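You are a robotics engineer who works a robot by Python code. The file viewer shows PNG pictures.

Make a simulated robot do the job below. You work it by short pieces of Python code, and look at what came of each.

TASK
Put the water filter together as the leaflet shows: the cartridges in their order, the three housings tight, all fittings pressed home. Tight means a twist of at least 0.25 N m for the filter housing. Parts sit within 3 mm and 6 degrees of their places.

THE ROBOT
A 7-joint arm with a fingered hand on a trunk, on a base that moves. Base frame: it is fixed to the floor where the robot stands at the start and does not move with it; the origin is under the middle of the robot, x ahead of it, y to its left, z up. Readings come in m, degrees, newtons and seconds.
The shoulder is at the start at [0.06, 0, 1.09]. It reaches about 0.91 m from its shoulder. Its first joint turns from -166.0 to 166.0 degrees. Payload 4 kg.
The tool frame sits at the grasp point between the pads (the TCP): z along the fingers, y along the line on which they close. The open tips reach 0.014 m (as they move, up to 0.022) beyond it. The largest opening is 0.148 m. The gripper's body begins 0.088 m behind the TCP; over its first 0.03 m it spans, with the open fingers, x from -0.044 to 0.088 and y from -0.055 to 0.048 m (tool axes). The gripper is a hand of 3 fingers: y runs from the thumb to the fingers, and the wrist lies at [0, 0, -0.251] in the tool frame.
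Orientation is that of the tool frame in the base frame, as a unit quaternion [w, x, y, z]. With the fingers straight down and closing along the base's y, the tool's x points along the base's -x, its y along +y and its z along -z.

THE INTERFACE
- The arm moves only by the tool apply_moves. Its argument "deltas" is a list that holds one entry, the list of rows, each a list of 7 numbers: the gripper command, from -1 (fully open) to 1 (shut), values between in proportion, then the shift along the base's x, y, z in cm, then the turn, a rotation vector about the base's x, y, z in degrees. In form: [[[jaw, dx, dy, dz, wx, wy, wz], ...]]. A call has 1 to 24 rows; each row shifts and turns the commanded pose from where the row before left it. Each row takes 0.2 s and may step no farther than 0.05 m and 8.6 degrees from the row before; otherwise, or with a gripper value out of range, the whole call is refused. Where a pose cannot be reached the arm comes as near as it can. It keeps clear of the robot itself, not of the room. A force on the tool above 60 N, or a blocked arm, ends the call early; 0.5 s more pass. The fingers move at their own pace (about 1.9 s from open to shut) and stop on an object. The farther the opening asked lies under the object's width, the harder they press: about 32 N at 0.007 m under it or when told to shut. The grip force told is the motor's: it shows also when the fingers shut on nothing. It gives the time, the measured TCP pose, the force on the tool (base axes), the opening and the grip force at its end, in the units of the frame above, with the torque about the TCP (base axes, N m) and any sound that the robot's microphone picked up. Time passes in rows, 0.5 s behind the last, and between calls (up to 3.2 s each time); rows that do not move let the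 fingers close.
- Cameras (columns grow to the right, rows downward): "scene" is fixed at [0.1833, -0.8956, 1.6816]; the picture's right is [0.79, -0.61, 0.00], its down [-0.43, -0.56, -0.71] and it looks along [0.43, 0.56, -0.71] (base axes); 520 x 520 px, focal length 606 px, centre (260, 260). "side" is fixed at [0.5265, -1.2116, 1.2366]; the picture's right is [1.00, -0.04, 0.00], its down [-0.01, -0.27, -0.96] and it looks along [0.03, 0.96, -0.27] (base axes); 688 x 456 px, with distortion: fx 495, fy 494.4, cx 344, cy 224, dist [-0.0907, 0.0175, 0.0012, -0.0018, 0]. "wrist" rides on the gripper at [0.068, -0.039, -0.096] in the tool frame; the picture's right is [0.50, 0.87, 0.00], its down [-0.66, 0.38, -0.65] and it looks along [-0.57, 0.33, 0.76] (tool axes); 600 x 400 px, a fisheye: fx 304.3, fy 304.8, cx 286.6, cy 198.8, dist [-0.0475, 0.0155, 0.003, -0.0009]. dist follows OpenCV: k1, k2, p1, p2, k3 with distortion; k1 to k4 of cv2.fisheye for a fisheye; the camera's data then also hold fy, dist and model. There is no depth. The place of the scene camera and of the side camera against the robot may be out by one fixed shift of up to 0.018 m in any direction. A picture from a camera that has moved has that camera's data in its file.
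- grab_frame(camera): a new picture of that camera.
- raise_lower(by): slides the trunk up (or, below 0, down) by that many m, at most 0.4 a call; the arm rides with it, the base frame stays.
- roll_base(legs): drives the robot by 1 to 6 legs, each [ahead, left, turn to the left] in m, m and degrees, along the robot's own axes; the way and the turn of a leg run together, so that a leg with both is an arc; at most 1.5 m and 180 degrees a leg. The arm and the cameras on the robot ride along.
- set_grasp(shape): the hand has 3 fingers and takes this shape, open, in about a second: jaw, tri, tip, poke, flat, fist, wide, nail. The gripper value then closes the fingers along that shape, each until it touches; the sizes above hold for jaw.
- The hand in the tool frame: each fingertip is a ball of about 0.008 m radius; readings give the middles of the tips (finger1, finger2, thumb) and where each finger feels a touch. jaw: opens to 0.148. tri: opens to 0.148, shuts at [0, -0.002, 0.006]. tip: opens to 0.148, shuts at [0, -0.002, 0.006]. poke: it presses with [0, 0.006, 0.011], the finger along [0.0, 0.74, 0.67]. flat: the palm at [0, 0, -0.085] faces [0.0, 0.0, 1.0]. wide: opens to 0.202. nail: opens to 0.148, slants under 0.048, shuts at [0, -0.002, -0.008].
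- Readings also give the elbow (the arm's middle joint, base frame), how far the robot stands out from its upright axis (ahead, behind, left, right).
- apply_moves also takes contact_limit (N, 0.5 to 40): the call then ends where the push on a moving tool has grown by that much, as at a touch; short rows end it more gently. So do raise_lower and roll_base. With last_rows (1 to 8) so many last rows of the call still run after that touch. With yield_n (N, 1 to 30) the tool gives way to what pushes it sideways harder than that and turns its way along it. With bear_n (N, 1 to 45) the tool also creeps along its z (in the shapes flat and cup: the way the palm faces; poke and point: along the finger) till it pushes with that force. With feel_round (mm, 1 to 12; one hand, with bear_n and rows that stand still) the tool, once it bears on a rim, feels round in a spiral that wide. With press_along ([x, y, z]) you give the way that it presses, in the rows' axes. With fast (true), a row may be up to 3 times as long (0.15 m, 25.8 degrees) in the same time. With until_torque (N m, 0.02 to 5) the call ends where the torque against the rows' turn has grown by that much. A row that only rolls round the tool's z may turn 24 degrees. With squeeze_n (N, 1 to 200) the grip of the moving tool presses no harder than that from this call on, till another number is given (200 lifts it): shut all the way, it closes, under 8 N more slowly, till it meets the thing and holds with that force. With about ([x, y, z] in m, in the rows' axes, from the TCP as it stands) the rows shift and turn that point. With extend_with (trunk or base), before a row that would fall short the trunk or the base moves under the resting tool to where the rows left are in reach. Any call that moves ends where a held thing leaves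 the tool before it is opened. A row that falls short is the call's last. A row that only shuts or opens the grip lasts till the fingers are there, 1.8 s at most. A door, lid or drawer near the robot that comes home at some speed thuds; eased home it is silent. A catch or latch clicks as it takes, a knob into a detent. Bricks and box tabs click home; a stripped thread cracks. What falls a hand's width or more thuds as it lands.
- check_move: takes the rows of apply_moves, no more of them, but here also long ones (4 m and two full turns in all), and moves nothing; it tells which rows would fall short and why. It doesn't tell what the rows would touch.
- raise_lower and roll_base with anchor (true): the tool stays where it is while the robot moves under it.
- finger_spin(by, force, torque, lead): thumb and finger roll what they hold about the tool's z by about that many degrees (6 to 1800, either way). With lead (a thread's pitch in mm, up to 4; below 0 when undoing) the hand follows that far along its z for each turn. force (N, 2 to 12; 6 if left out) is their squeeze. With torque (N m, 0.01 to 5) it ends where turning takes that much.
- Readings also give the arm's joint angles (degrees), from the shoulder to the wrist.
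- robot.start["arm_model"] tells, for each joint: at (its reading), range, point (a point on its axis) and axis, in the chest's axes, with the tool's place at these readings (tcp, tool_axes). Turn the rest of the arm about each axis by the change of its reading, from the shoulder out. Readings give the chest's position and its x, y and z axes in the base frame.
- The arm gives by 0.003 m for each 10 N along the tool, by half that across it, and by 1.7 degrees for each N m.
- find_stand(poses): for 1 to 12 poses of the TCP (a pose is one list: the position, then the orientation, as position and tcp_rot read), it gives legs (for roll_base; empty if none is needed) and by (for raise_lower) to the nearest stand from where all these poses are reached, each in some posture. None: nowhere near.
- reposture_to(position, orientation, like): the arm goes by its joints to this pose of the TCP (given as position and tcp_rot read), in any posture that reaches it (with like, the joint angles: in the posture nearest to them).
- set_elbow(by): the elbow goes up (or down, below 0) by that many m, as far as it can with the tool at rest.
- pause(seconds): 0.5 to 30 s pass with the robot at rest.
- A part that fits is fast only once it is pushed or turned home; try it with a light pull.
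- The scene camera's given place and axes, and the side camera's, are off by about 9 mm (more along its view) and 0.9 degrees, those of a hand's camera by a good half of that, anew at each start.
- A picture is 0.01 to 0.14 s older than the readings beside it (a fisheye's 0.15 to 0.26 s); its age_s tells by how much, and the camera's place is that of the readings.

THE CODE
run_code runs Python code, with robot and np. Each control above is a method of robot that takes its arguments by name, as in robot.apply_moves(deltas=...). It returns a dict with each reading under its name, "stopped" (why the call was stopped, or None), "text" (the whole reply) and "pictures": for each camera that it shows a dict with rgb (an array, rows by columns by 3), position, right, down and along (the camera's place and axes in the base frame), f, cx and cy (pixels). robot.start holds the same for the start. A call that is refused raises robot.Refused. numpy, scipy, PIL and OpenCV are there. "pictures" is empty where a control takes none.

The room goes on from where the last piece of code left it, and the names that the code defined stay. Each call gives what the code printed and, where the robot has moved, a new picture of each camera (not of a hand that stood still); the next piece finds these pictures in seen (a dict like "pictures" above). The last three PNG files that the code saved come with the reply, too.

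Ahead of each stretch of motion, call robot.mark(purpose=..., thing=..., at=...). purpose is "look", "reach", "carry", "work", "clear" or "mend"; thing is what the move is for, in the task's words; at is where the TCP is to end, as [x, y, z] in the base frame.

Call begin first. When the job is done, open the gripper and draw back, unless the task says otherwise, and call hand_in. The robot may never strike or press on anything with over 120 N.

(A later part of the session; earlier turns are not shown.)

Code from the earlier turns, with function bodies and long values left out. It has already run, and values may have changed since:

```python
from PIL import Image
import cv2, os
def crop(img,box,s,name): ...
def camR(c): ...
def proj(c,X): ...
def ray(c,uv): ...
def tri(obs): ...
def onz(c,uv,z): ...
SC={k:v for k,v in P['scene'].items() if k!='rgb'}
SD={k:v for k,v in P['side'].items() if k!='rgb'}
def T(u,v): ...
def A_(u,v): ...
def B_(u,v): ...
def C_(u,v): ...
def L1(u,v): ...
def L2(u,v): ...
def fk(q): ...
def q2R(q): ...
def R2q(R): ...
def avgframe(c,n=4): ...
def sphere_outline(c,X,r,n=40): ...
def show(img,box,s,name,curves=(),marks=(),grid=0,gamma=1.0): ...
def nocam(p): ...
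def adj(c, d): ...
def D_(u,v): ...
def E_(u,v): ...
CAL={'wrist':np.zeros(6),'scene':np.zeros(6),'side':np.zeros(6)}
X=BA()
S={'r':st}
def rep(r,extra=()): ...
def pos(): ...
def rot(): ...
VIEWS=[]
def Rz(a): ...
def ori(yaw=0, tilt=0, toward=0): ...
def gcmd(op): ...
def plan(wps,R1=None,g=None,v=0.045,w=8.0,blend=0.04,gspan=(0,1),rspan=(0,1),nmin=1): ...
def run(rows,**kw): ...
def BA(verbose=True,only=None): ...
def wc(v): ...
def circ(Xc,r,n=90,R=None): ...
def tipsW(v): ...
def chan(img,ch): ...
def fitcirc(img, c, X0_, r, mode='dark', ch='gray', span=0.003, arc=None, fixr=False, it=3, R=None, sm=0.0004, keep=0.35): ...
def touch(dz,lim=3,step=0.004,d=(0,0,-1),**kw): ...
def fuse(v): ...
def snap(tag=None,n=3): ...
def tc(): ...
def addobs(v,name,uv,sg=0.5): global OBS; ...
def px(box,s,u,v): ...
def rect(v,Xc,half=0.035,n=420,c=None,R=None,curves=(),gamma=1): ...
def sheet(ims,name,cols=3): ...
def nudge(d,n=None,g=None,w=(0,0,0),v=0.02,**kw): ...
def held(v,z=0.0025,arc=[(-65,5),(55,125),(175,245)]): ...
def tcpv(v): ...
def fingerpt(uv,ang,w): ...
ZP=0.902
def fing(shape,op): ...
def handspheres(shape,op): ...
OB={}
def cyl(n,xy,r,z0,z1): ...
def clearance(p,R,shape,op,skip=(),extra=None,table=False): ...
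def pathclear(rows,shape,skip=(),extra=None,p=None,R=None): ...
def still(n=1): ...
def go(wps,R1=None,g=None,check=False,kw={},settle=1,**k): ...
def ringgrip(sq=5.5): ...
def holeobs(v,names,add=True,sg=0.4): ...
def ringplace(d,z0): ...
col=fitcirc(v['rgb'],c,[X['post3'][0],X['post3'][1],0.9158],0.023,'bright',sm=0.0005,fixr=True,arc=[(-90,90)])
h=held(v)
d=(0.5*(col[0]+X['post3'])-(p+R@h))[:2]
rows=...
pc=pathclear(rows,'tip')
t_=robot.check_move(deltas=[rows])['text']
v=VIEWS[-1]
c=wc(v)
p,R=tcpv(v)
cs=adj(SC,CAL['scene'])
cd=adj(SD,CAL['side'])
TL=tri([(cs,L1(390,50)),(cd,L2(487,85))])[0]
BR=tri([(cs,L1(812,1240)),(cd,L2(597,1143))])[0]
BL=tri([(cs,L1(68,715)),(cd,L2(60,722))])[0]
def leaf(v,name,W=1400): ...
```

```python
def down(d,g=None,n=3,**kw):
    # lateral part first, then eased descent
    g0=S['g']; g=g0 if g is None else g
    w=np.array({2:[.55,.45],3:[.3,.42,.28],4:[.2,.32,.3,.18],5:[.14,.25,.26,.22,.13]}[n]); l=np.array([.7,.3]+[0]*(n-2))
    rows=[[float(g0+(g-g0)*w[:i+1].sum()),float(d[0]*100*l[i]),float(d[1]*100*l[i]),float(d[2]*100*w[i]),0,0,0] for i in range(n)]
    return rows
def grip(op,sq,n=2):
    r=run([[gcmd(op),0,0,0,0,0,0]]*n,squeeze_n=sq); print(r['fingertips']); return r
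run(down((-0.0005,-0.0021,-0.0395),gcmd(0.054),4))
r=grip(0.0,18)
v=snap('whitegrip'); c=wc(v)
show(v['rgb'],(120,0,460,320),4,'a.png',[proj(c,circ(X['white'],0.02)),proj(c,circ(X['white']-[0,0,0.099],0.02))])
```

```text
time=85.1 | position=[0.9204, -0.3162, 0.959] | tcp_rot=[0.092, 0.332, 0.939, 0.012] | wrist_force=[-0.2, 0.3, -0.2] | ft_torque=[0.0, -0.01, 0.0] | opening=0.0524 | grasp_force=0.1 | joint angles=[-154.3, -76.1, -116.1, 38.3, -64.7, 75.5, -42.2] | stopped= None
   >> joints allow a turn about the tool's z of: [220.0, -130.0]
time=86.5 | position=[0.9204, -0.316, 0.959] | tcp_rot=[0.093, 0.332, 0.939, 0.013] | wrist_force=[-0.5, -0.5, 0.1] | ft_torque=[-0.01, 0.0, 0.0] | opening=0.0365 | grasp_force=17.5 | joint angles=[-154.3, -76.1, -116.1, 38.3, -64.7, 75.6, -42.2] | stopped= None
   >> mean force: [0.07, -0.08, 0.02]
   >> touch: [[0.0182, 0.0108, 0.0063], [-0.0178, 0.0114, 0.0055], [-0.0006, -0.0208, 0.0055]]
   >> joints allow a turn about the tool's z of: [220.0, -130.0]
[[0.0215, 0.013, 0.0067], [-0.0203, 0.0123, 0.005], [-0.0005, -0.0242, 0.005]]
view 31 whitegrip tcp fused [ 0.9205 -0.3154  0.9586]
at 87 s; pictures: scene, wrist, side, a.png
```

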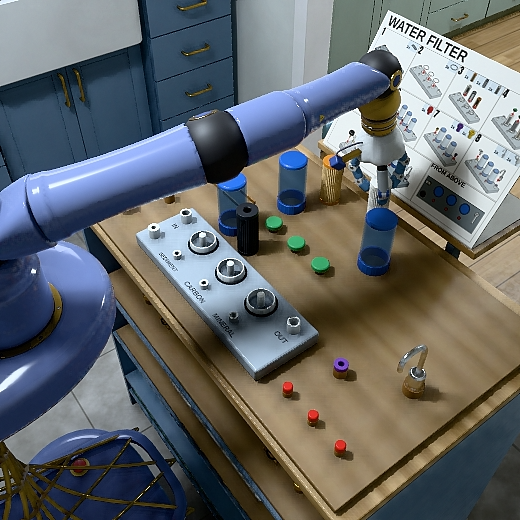

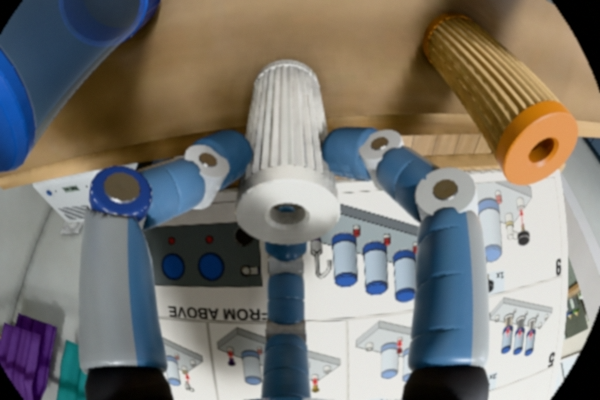

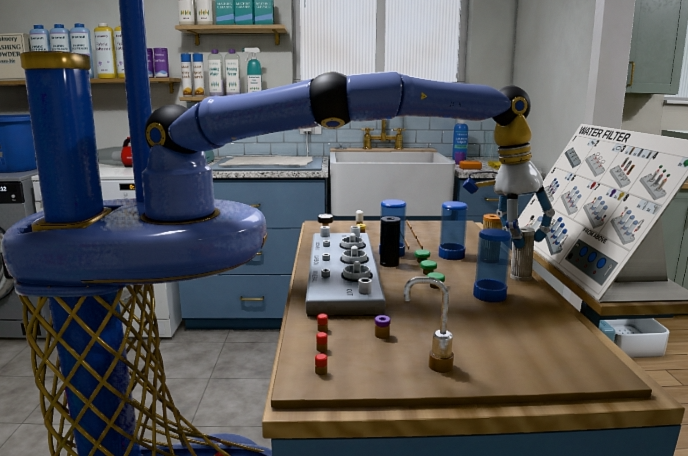

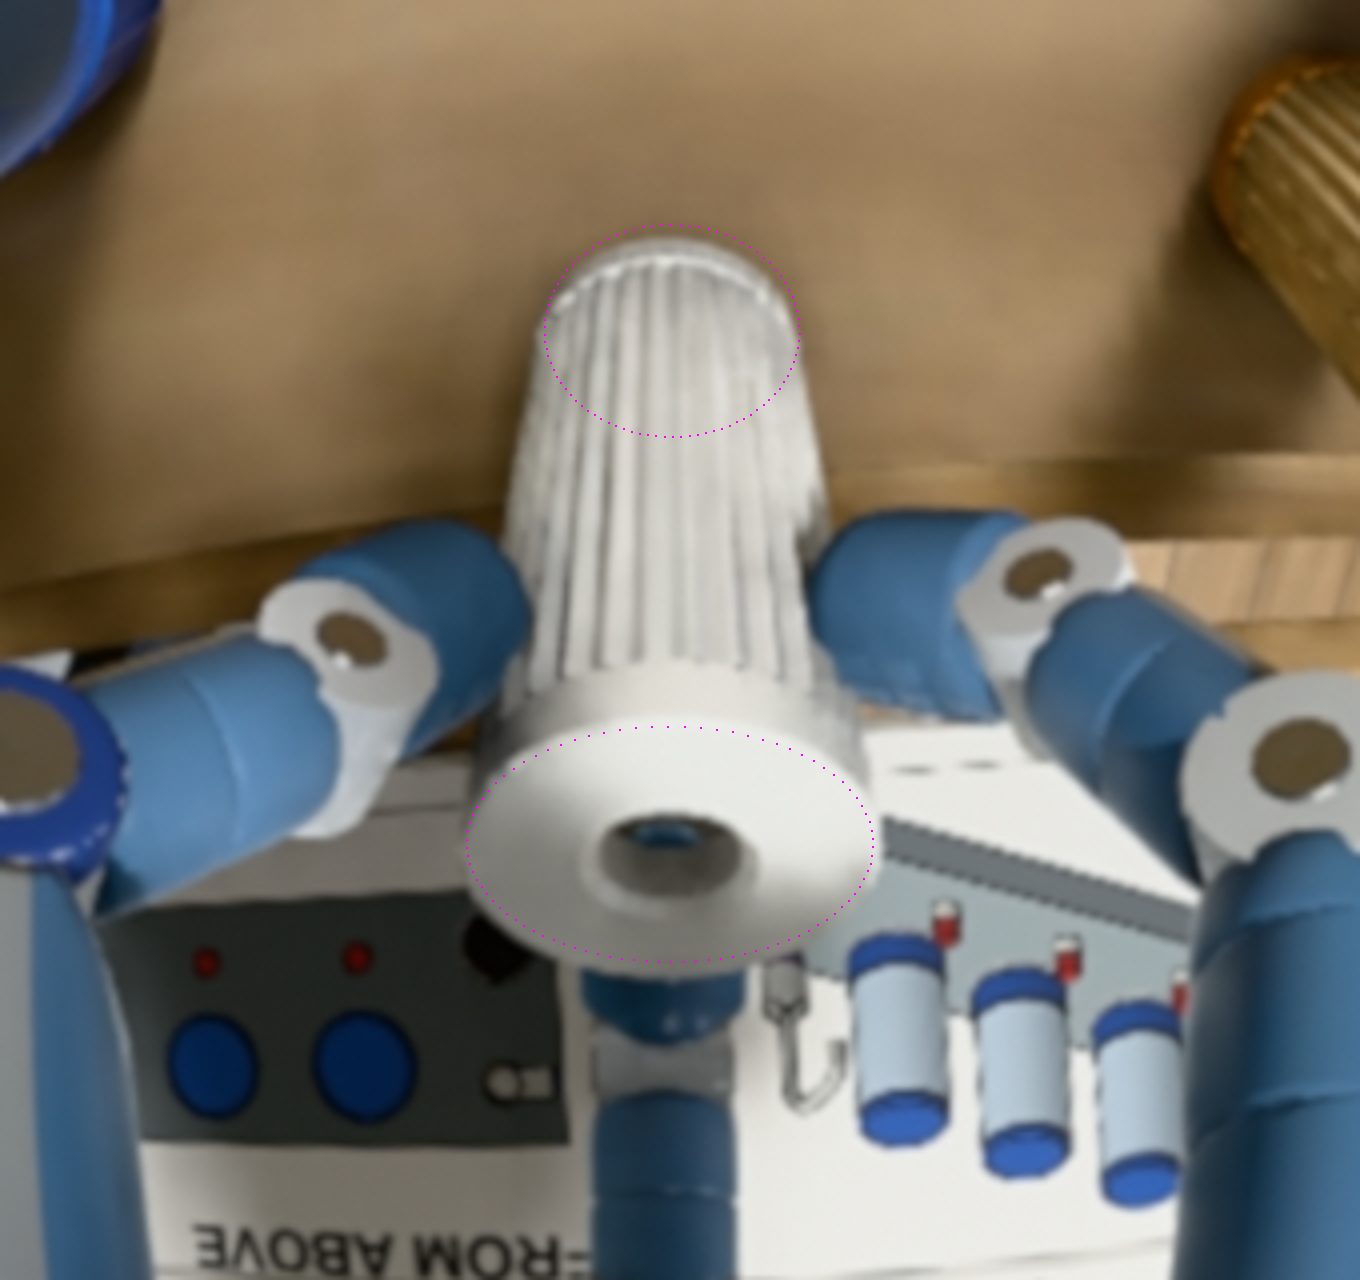

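```python
def heldcyl(v,ztop,L,r=0.02,rh=0.0069,X0_=None,ch='gray',mode_b='down'):
    # upright in the world at the moment of the picture: returns top centre and axis in the tool frame
    c=wc(v); p,R=tcpv(v)
    az=np.degrees(np.arctan2(*(c['position']-X0_)[1::-1]))
    top=fitcirc(v['rgb'],c,[X0_[0],X0_[1],ztop],r,'down',span=0.003,sm=0.0003,ch=ch,fixr=True,arc=[(az+60,az+150),(az+210,az+300)])
    bot=fitcirc(v['rgb'],c,[X0_[0],X0_[1],ztop-L],r,mode_b,span=0.004,sm=0.0004,ch=ch,fixr=True,arc=[(az-75,az+75)])
    print('top',top[:3],'bot',bot[:3])
    return R.T@(top[0]-p),R.T@(bot[0]-p)
v=VIEWS[-1]
ht,hb=heldcyl(v,0.972,0.1,r=0.0203,X0_=X['white'],ch='b'); print(ht,hb)
def heldspheres(ht,hb,r):
    L=np.linalg.norm(hb-ht);a=(hb-ht)/L; u=np.cross(a,[1,0,0]);u/=np.linalg.norm(u);w=np.cross(a,u)
    Ps=[ht+a*s+(r-0.003)*(np.cos(t)*u+np.sin(t)*w) for s in np.linspace(0.003,L-0.003,9) for t in np.linspace(0,6.28,18)]+[hb-a*0.003]
    return np.array(Ps),np.full(len(Ps),0.003)
p,Rg=tcpv(v); Rg=ori(-39,10.5,-9)
del OB['white']
tgt=np.array([X['post1'][0],X['post1'][1],0.944])-Rg@hb; print(tgt)
rows=plan([[0.915,-0.314,0.99],[0.76,-0.28,1.085],[tgt[0]+0.005,tgt[1]-0.002,1.08],tgt],Rg,v=0.045,blend=0.05)
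pc=pathclear(rows,'tip',extra=heldspheres(ht,hb,0.02)); t_=robot.check_move(deltas=[rows])['text']; print(len(rows),pc,t_)
if pc[0]>0.006 and t_.startswith('every'):
    robot.mark(purpose='carry',thing='sediment cartridge',at=[float(tgt[0]),float(tgt[1]),0.989])
    run(rows+still(1))
    v=snap('white hover'); holeobs(v,['v1','v2','v3','portIN','portG']); BA(verbose=False); c=wc(v); p,R=tcpv(v)
    print('bottom',p+R@hb,'top',p+R@ht,'post',X['post1'])
    show(v['rgb'],(120,0,460,320),4,'a.png',[proj(c,circ(p+R@ht,0.0203)),proj(c,circ(p+R@hb,0.0203)),proj(c,circ([*X['post1'][:2],0.9158],0.0243))])
```

```text
top (array([ 0.9244, -0.3149,  0.972 ]), 0.0203, np.float64(0.15116367667892053)) bot (array([ 0.925 , -0.3154,  0.872 ]), 0.0203, np.float64(0.0554570738603502))
[-0.0049  0.004  -0.0125] [ 0.0109 -0.0047  0.0859]
[ 0.5922 -0.1884  1.0306]
13 (0.013, 'post1', 'held', 12) every row is in reach
fingertips at the last pose, as now bent (base frame): [[0.585, -0.163, 1.023], [0.618, -0.19, 1.031], [0.579, -0.206, 1.024]]
time=89.6 | position=[0.5925, -0.1869, 1.0291] | tcp_rot=[0.09, 0.334, 0.938, 0.018] | wrist_force=[-0.1, 1.1, -1.6] | ft_torque=[0.01, 0.0, -0.04] | opening=0.0365 | grasp_force=18.0 | joint angles=[-108.4, -33.0, -88.3, 132.0, -51.5, 50.9, 1.3] | stopped= None
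   >> touch: [[0.018, 0.0104, 0.0064], [-0.0177, 0.0097, 0.005], [-0.0013, -0.0191, 0.0054]]
   >> joints allow a turn about the tool's z of: [210.0, -190.0]
view 32 white hover tcp fused [ 0.5924 -0.1866  1.0293]
v2 d(mm) [0.1 1.1 0. ] r 4.14 e 0.05
v3 d(mm) [0.  1.3 0. ] r 4.01 e 0.09
portIN d(mm) [-0.8 -0.2  0. ] r 7.11 e 0.1
bottom [ 0.5967 -0.1858  0.9434] top [ 0.5963 -0.1864  1.0434] post [ 0.5965 -0.1877  0.9283]
at 90 s; pictures: scene, wrist, side, a.png
```

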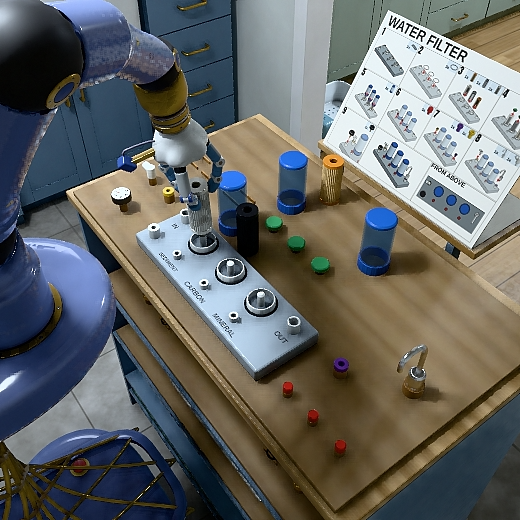

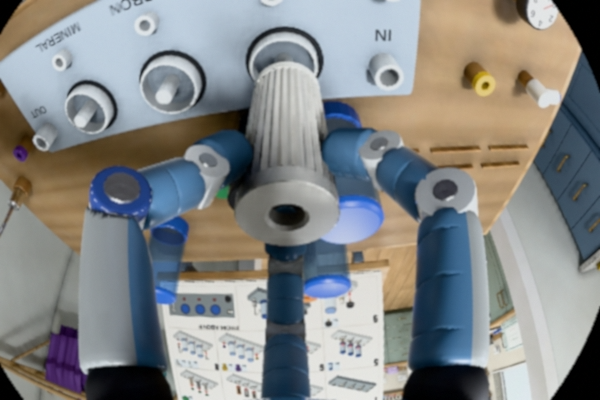

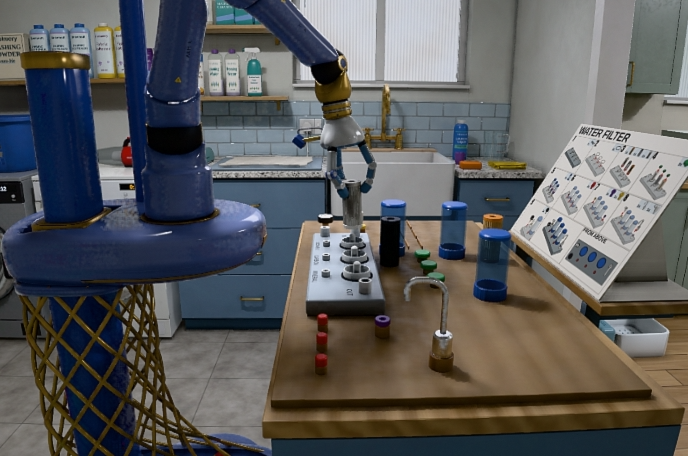

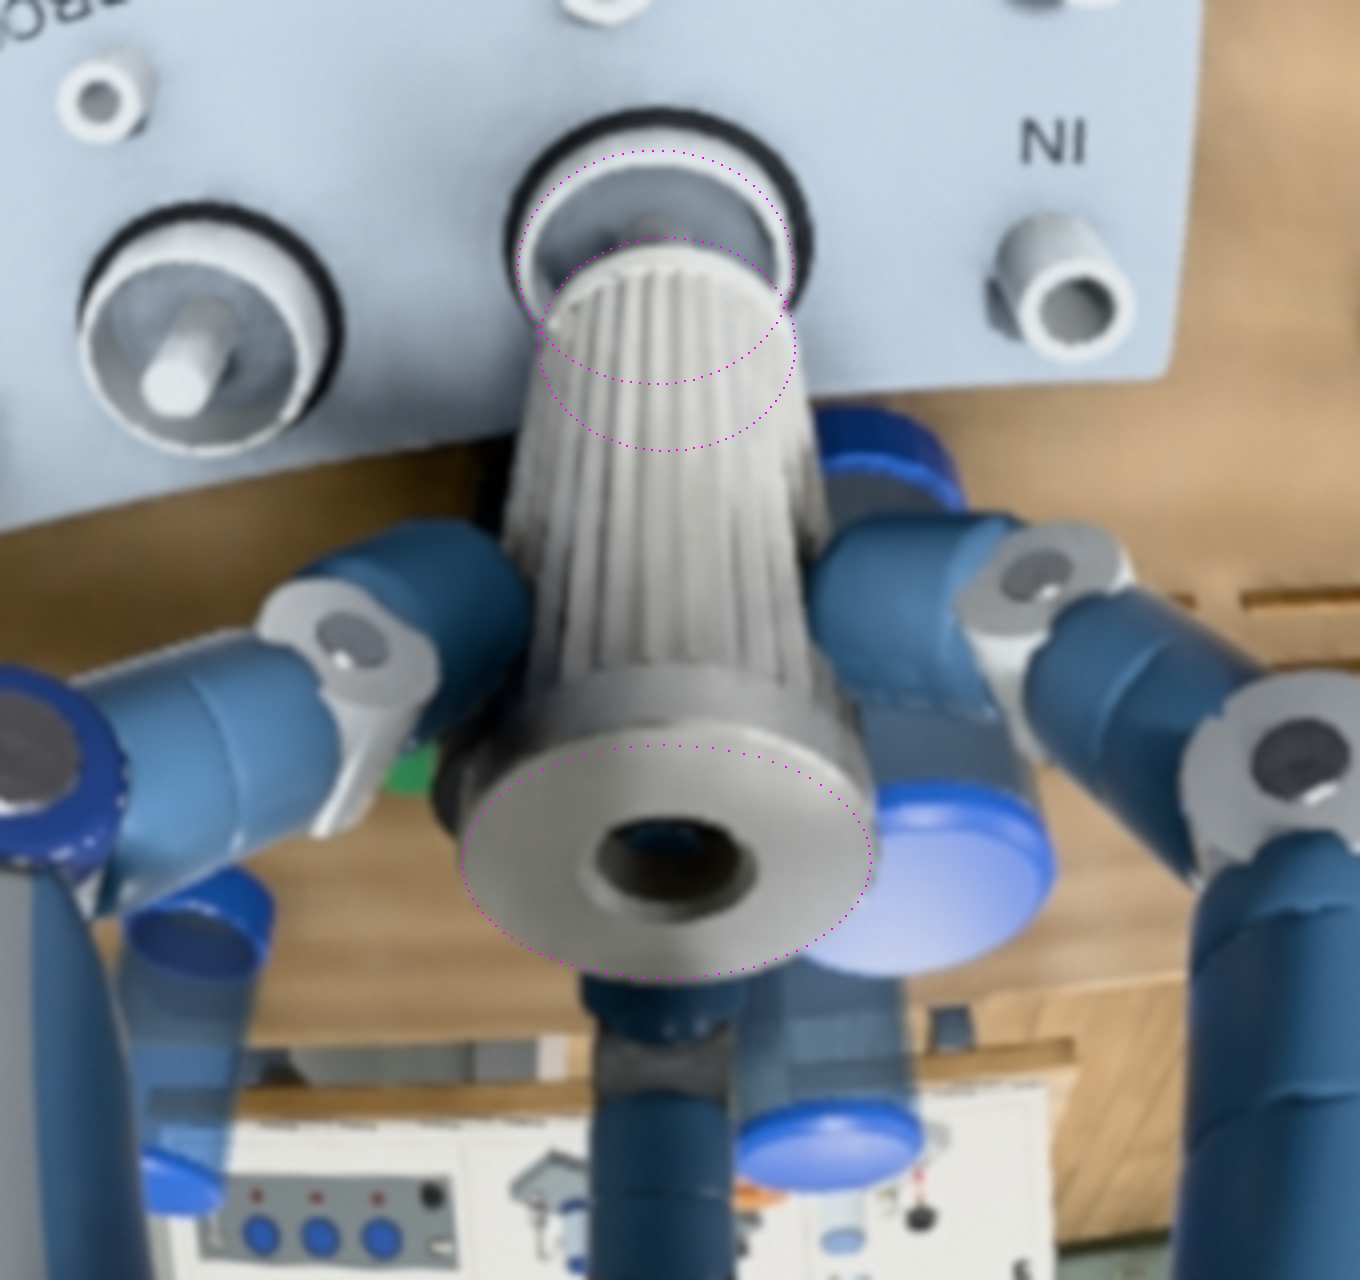

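```python
def cylcurves(c,top,bot,r):
    a=(top-bot)/np.linalg.norm(top-bot); u=np.cross(a,[0,1,0]);u/=np.linalg.norm(u); R=np.stack([u,np.cross(a,u),a],1)
    return [proj(c,circ(top,r,40,R)),proj(c,circ(bot,r,40,R))]
sd_=avgframe('side',4); cd=adj(SD,CAL['side']); cs=adj(SC,CAL['scene']); sc_=avgframe('scene',4)
a=show(sd_['rgb'],(325,165,385,265),10,None,cylcurves(cd,p+R@ht,p+R@hb,0.0205)+[proj(cd,circ([*X['post1'][:2],0.9158],0.0243,40))])
b=show(sc_['rgb'],(170,165,235,265),10,None,cylcurves(cs,p+R@ht,p+R@hb,0.0205)+[proj(cs,circ([*X['post1'][:2],0.9158],0.0243,40))])
sheet([a,b],'a.png',2)
az=np.degrees(np.arctan2(*(c['position']-(p+R@hb))[1::-1]))
for rr in(0.0203,0.021): print(fitcirc(v['rgb'],c,p+R@hb,rr,'down',span=0.003,sm=0.0004,fixr=True,arc=[(az-55,az+55)])[:3])
print(fitcirc(VIEWS[31]['rgb'],wc(VIEWS[31]),[0.925,-0.3154,0.872],0.0205,'down',span=0.003,sm=0.0004,ch='b',arc=[(171-85,171+85)])[:3])
```

```text
(array([ 0.598 , -0.1861,  0.9434]), 0.0203, np.float64(0.06280975615648512))
(array([ 0.5988, -0.1862,  0.9434]), 0.021, np.float64(0.08810001562667424))
(array([ 0.9251, -0.3155,  0.872 ]), np.float64(0.020354384234185854), np.float64(0.08741125466665486))
at 90 s; pictures: a.png
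```

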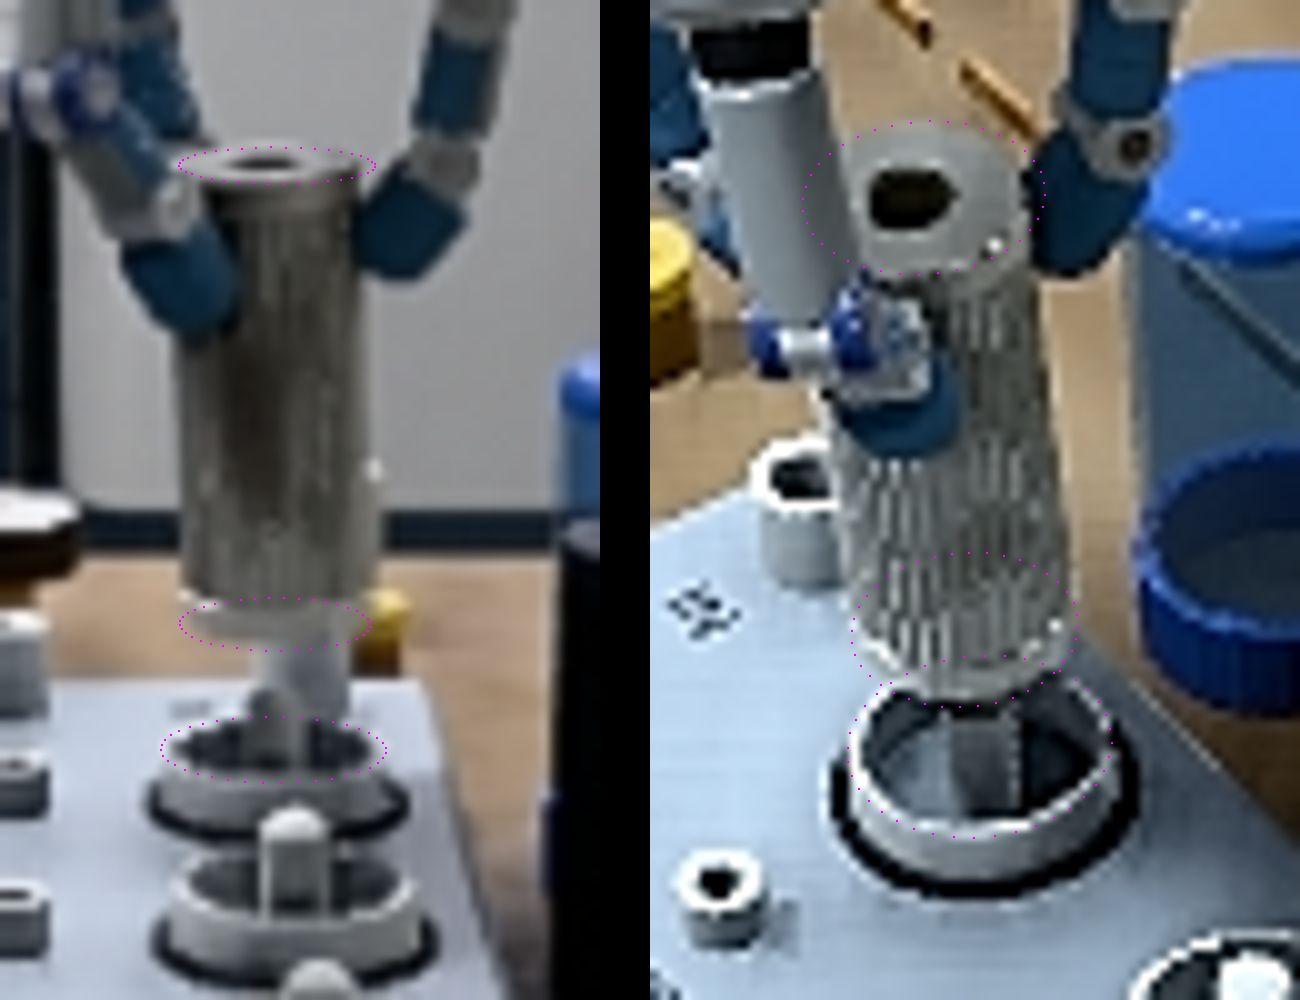

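```python
g=S['g']
run([[g,0.18,-0.16,-0.4,0,2.0,0],[g,0,0,-0.4,0,0,0]])
r=touch(0.040,8,0.004)
v=snap('white in'); c=wc(v); p,R=tcpv(v); print('bottom',p+R@hb)
sd_=avgframe('side',3)
a=show(sd_['rgb'],(325,175,385,275),9,None)
b=show(v['rgb'],(170,0,400,280),3.2,None)
sheet([a,b],'a.png',2)
```

```text
time=90.4 | position=[0.5942, -0.1878, 1.0219] | tcp_rot=[0.073, 0.334, 0.94, 0.012] | wrist_force=[0.3, 0.1, -0.2] | ft_torque=[0.03, -0.03, 0.02] | opening=0.0365 | grasp_force=17.7 | joint angles=[-112.1, -34.2, -92.0, 130.2, -51.2, 52.5, 0.4] | stopped= None
   >> touch: [[0.0178, 0.0101, 0.0057], [-0.0187, 0.0098, 0.0045], [-0.0012, -0.0186, 0.0061]]
   >> joints allow a turn about the tool's z of: [210.0, -190.0]
time=93.2 | position=[0.5958, -0.1896, 0.987] | tcp_rot=[0.072, 0.334, 0.94, 0.011] | wrist_force=[0.7, -0.3, 1.4] | ft_torque=[0.02, 0.01, 0.01] | opening=0.0367 | grasp_force=18.0 | joint angles=[-117.9, -35.4, -100.3, 132.3, -56.9, 47.6, 4.7] | stopped= stopped in row 10: the force on the tool changed by as much as was asked; the commanded pose now lies on the row's line, as far along as the tool got
   >> touch: [[0.0184, 0.0101, 0.0053], [-0.0182, 0.011, 0.0046], [-0.0001, -0.0192, 0.0051]]
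   >> joints allow a turn about the tool's z of: [200.0, -190.0]
   >> stopped in row 10: the force on the tool changed by as much as was asked; the commanded pose now lies on the row's line, as far along as the tool got
view 33 white in tcp fused [ 0.5955 -0.1894  0.9877]
bottom [ 0.5964 -0.1886  0.901 ]
at 93 s; pictures: scene, wrist, side, a.png
```

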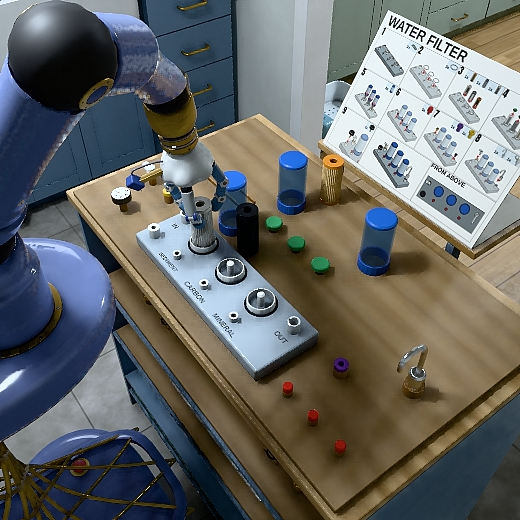

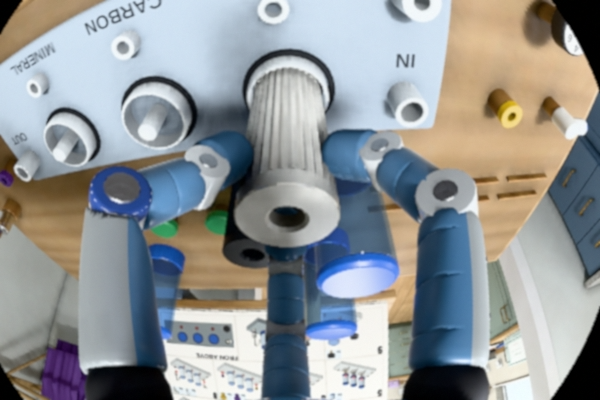

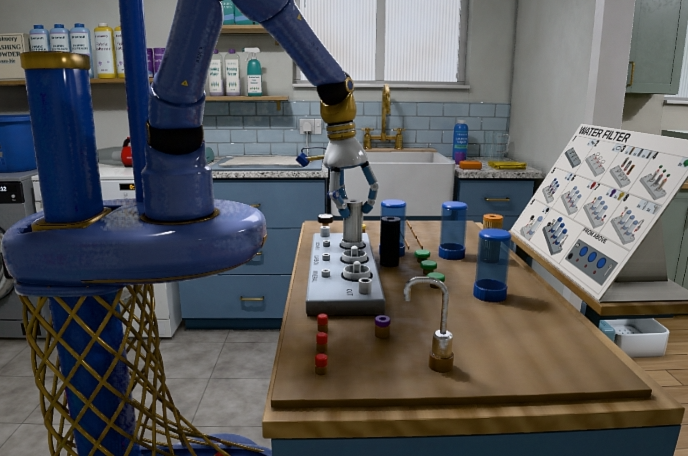

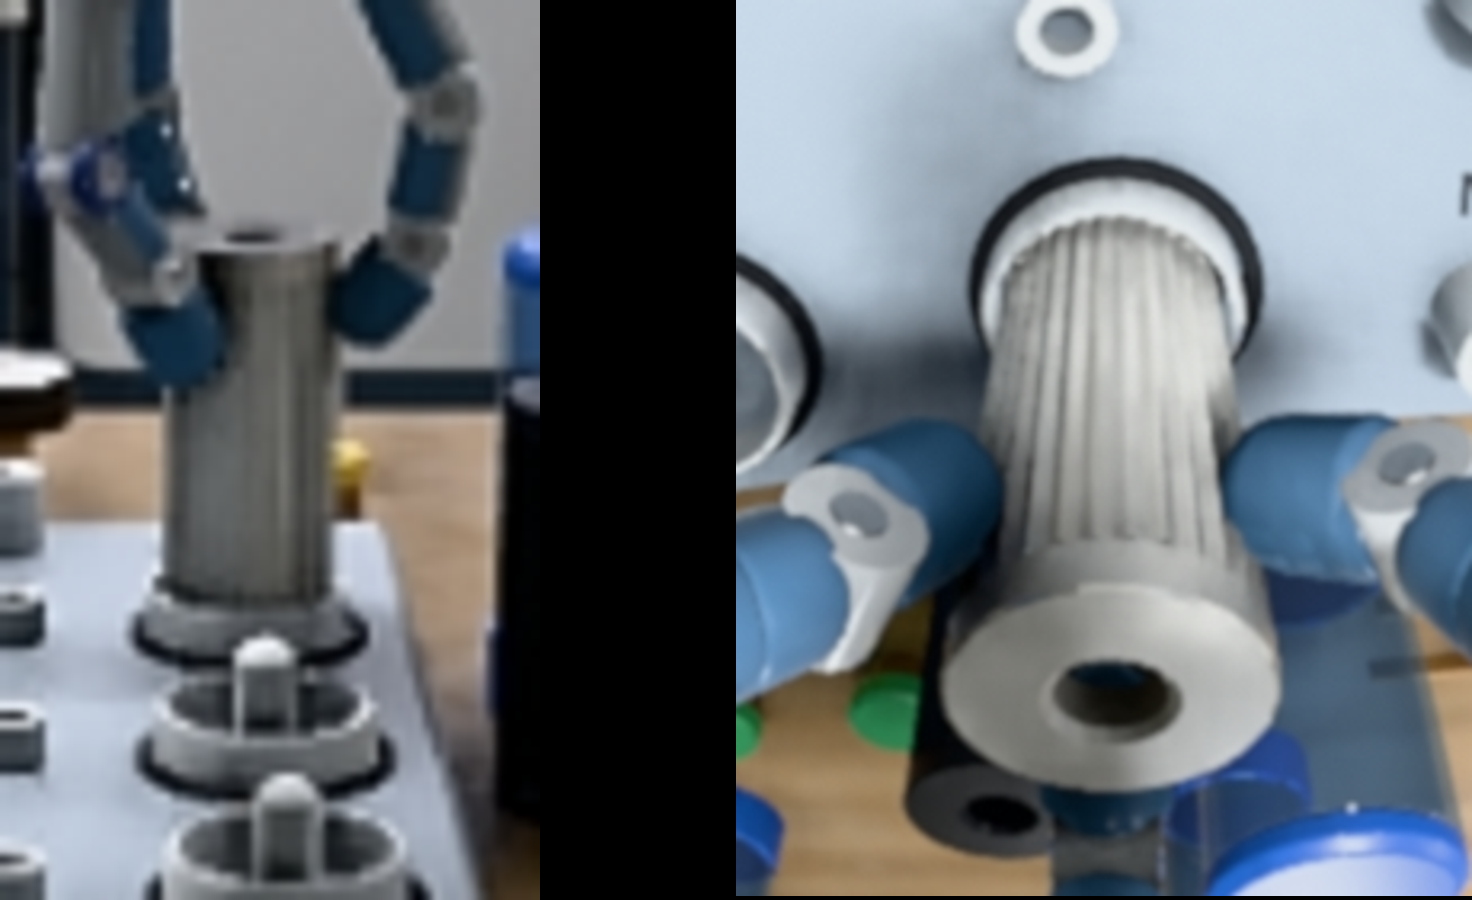

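```python
robot.mark(purpose='work',thing='sediment cartridge',at=[0.5955,-0.189,0.987])
g=S['g']
r=run([[g,0,0,-0.25,0,0,0],[g,0,0,-0.25,0,0,0]]+still(2))
r=run([[g,0,0,0.4,0,0,0],[g,0,0,0.3,0,0,0]]+still(2))
```

```text
time=94.0 | position=[0.5946, -0.1894, 0.9867] | tcp_rot=[0.074, 0.333, 0.94, 0.01] | wrist_force=[1.1, -1.7, 12.4] | ft_torque=[-0.01, 0.0, 0.02] | opening=0.0369 | grasp_force=17.8 | joint angles=[-118.3, -35.4, -100.7, 132.4, -57.3, 47.3, 5.1] | stopped= None
   >> mean force: [1.3, -1.53, 13.28]
   >> touch: [[0.0172, 0.0095, 0.0048], [-0.0177, 0.0111, 0.0049], [0.0002, -0.019, 0.0049]]
   >> joints allow a turn about the tool's z of: [200.0, -190.0]
time=94.9 | position=[0.5945, -0.1889, 0.9904] | tcp_rot=[0.073, 0.334, 0.94, 0.011] | wrist_force=[-0.3, 0.1, 0.1] | ft_torque=[-0.03, 0.03, 0.03] | opening=0.0369 | grasp_force=17.5 | joint angles=[-117.5, -35.2, -99.7, 132.3, -56.4, 47.8, 4.5] | stopped= None
   >> mean force: [0.01, -0.29, -0.14]
   >> touch: [[0.0186, 0.0107, 0.0059], [-0.018, 0.0112, 0.0049], [-0.0004, -0.0187, 0.005]]
   >> joints allow a turn about the tool's z of: [200.0, -190.0]
at 95 s; pictures: scene, wrist, side
```

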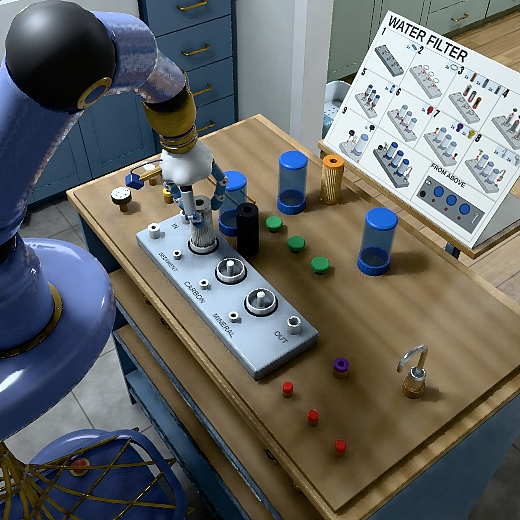

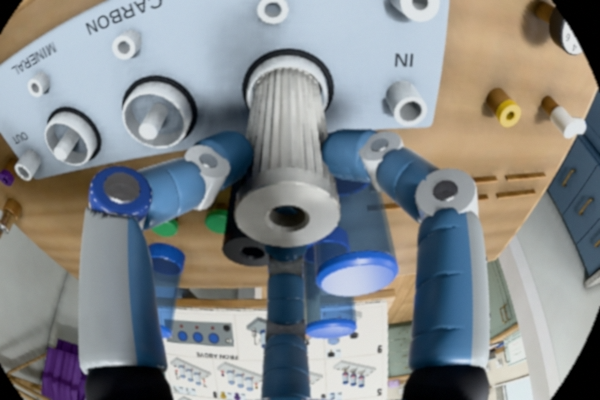

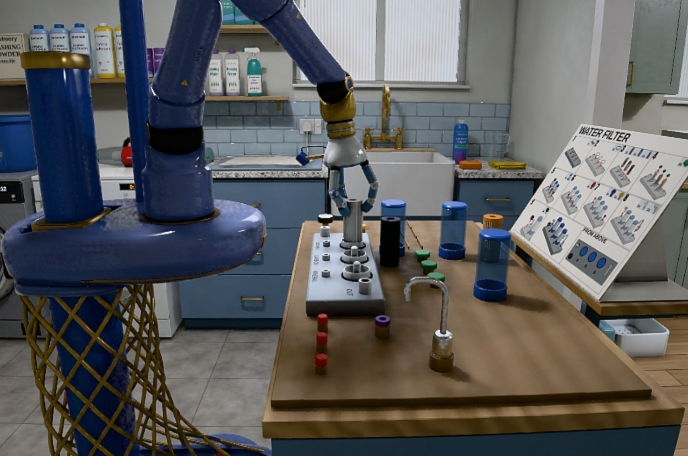

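```python
v=VIEWS[25]; holeobs(v,['v2']); addobs(v,'post2',px((120,20),4,661,793),1.0); BA(verbose=False); c=wc(v)
a=show(v['rgb'],(210,120,360,250),7,None,[proj(c,circ([*X['post2'][:2],z],r,60)) for z,r in((0.902,0.0062),(0.902,0.022),(0.9158,0.022))])
v=VIEWS[19]; c=wc(v)
b=show(v['rgb'],(410,0,560,130),7,None,[proj(c,circ([*X['post2'][:2],z],r,60)) for z,r in((0.902,0.0062),(0.902,0.022),(0.9158,0.022),(0.902,0.0243))])
sheet([a,b],'a.png',2)
```

```text
v2 d(mm) [-0.6  0.4  0. ] r 4.22 e 0.0
at 95 s; pictures: none, as the robot has not moved
```

View /workdir/runs/start0/a.png

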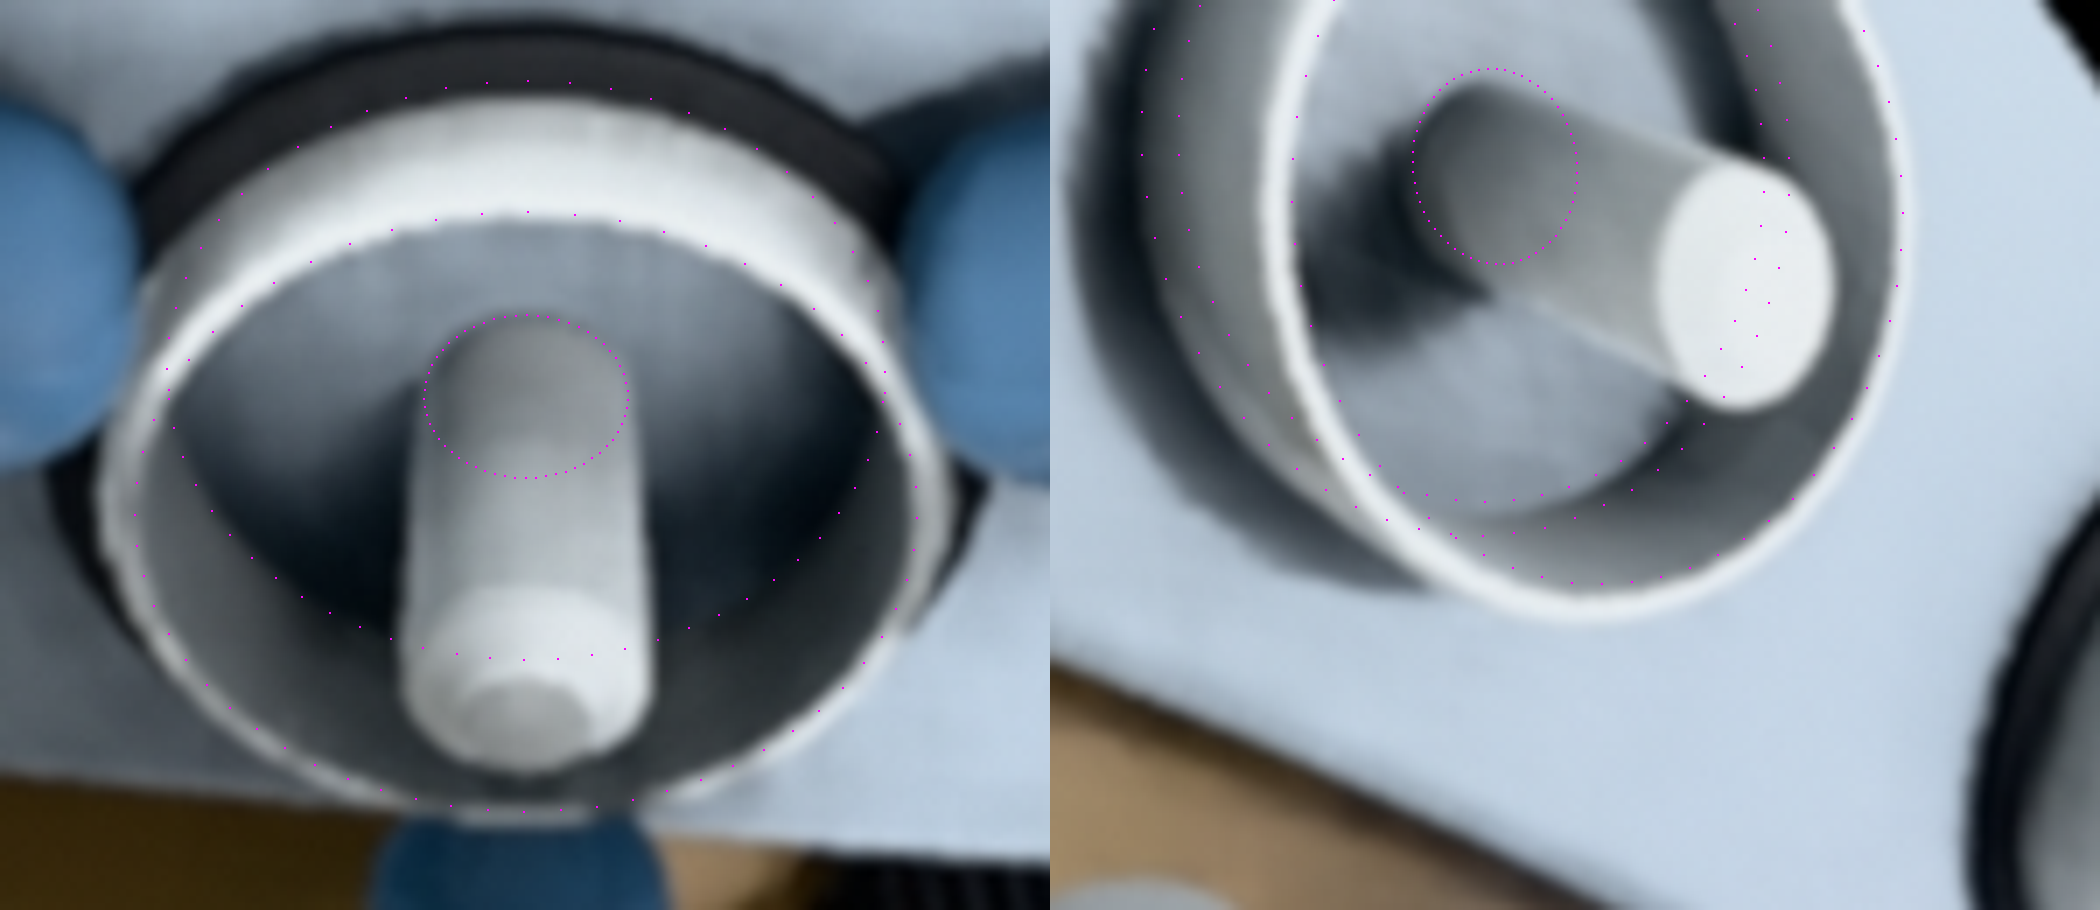

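```python
robot.mark(purpose='clear',thing='sediment cartridge',at=[0.595,-0.189,1.035])
g=S['g']; go_=gcmd(0.058)
run([[g,0,0,-0.33,0,0,0],[g,0,0,0,0,0,0],[go_,0,0,0,0,0,0]])
cyl('white',X['post1'],0.0205,ZP,1.002)
for y in range(-50,20,5): print(y,clearance([*X['black'][:2],0.962],ori(y),'tip',0.056,skip=('black',))[:2])
```

```text
time=96.6 | position=[0.5939, -0.1893, 0.9861] | tcp_rot=[0.073, 0.334, 0.94, 0.011] | wrist_force=[0.3, 0.0, 1.0] | ft_torque=[0.01, 0.01, 0.01] | opening=0.0582 | grasp_force=0.1 | joint angles=[-118.1, -35.3, -100.5, 132.5, -57.0, 47.3, 5.0] | stopped= None
   >> mean force: [0.27, -0.25, 1.21]
   >> joints allow a turn about the tool's z of: [200.0, -190.0]
-50 [(-0.0125, 'hA', 'f11'), (0.0399, 'white', 'f12')]
-45 [(-0.0083, 'hA', 'f11'), (0.0355, 'white', 'f11')]
-40 [(-0.004, 'hA', 'f12'), (0.0303, 'white', 'f11')]
-35 [(0.0001, 'hA', 'f12'), (0.0252, 'white', 'f11')]
-30 [(0.0042, 'hA', 'f12'), (0.0201, 'white', 'f11')]
-25 [(0.0083, 'hA', 'f12'), (0.0152, 'white', 'f11')]
-20 [(0.0105, 'white', 'f11'), (0.0125, 'hA', 'f12')]
-15 [(0.0062, 'white', 'f11'), (0.0166, 'hA', 'f12')]
-10 [(0.0026, 'white', 'f11'), (0.018, 'hA', 'f22')]
-5 [(-0.0002, 'white', 'f11'), (0.0139, 'hA', 'f22')]
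0 [(-0.0019, 'white', 'f11'), (0.0098, 'hA', 'f22')]
5 [(-0.0026, 'white', 'f11'), (0.0056, 'hA', 'f22')]
10 [(-0.0024, 'white', 'f11'), (0.0015, 'hA', 'f22')]
15 [(-0.0026, 'hA', 'f22'), (-0.0012, 'white', 'f11')]
at 97 s; pictures: scene, wrist, side
```

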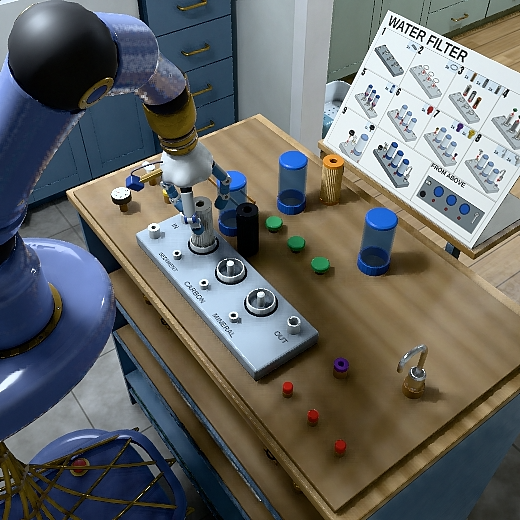

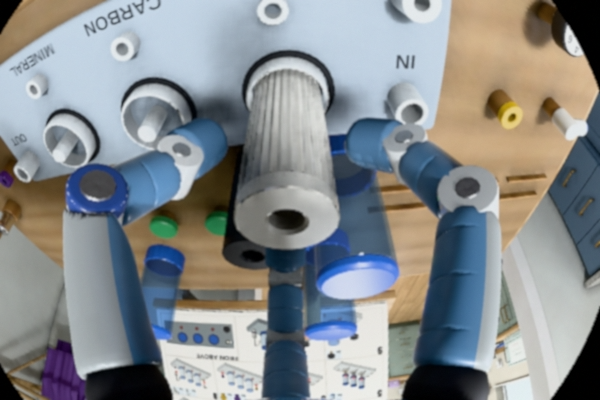

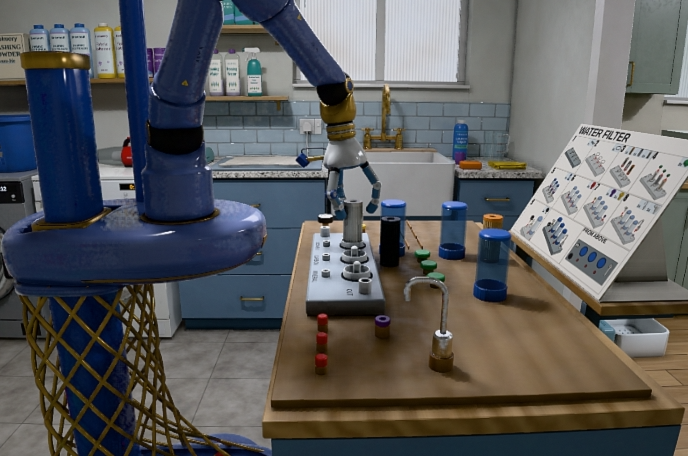

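```python
robot.mark(purpose='reach',thing='carbon cartridge',at=[0.6746,-0.222,0.962])
rows=plan([[0.594,-0.189,1.045],[0.6746,-0.222,1.035],[0.6746,-0.222,0.995]],ori(-21),g=gcmd(0.056),v=0.035,rspan=(0.25,0.8),blend=0.025)
pc=pathclear(rows,'tip'); print(len(rows),pc)
if pc[0]>0.004:
    run(rows+[[rows[-1][0],0,0,0,0,0,0]])
    v=snap('black'); c=wc(v)
    a=fitcirc(v['rgb'],c,X['black'],0.0069,'up',span=0.003,sm=0.0003,keep=0.25); print(a[:3]); p,R=tcpv(v); print(p)
    show(v['rgb'],(120,0,460,320),4,'a.png',[proj(c,circ(a[0],0.0205)),proj(c,circ(a[0],a[1],30))],gamma=0.7)
```

```text
8 (0.0056, 'white', 'f22', 1)
time=98.7 | position=[0.6759, -0.2208, 0.9948] | tcp_rot=[-0.002, 0.179, 0.984, 0.0] | wrist_force=[-0.3, -0.9, -0.6] | ft_torque=[-0.01, 0.0, 0.04] | opening=0.0567 | grasp_force=0.1 | joint angles=[-126.6, -51.5, -105.2, 107.5, -54.6, 67.6, -28.0] | stopped= None
   >> joints allow a turn about the tool's z of: [220.0, -150.0]
view 34 black tcp fused [ 0.6759 -0.2203  0.9949]
(array([ 0.6733, -0.2226,  0.9712]), np.float64(0.007252993395012834), np.float64(0.09641489890863933))
[ 0.6759 -0.2203  0.9949]
at 99 s; pictures: scene, wrist, side, a.png
```

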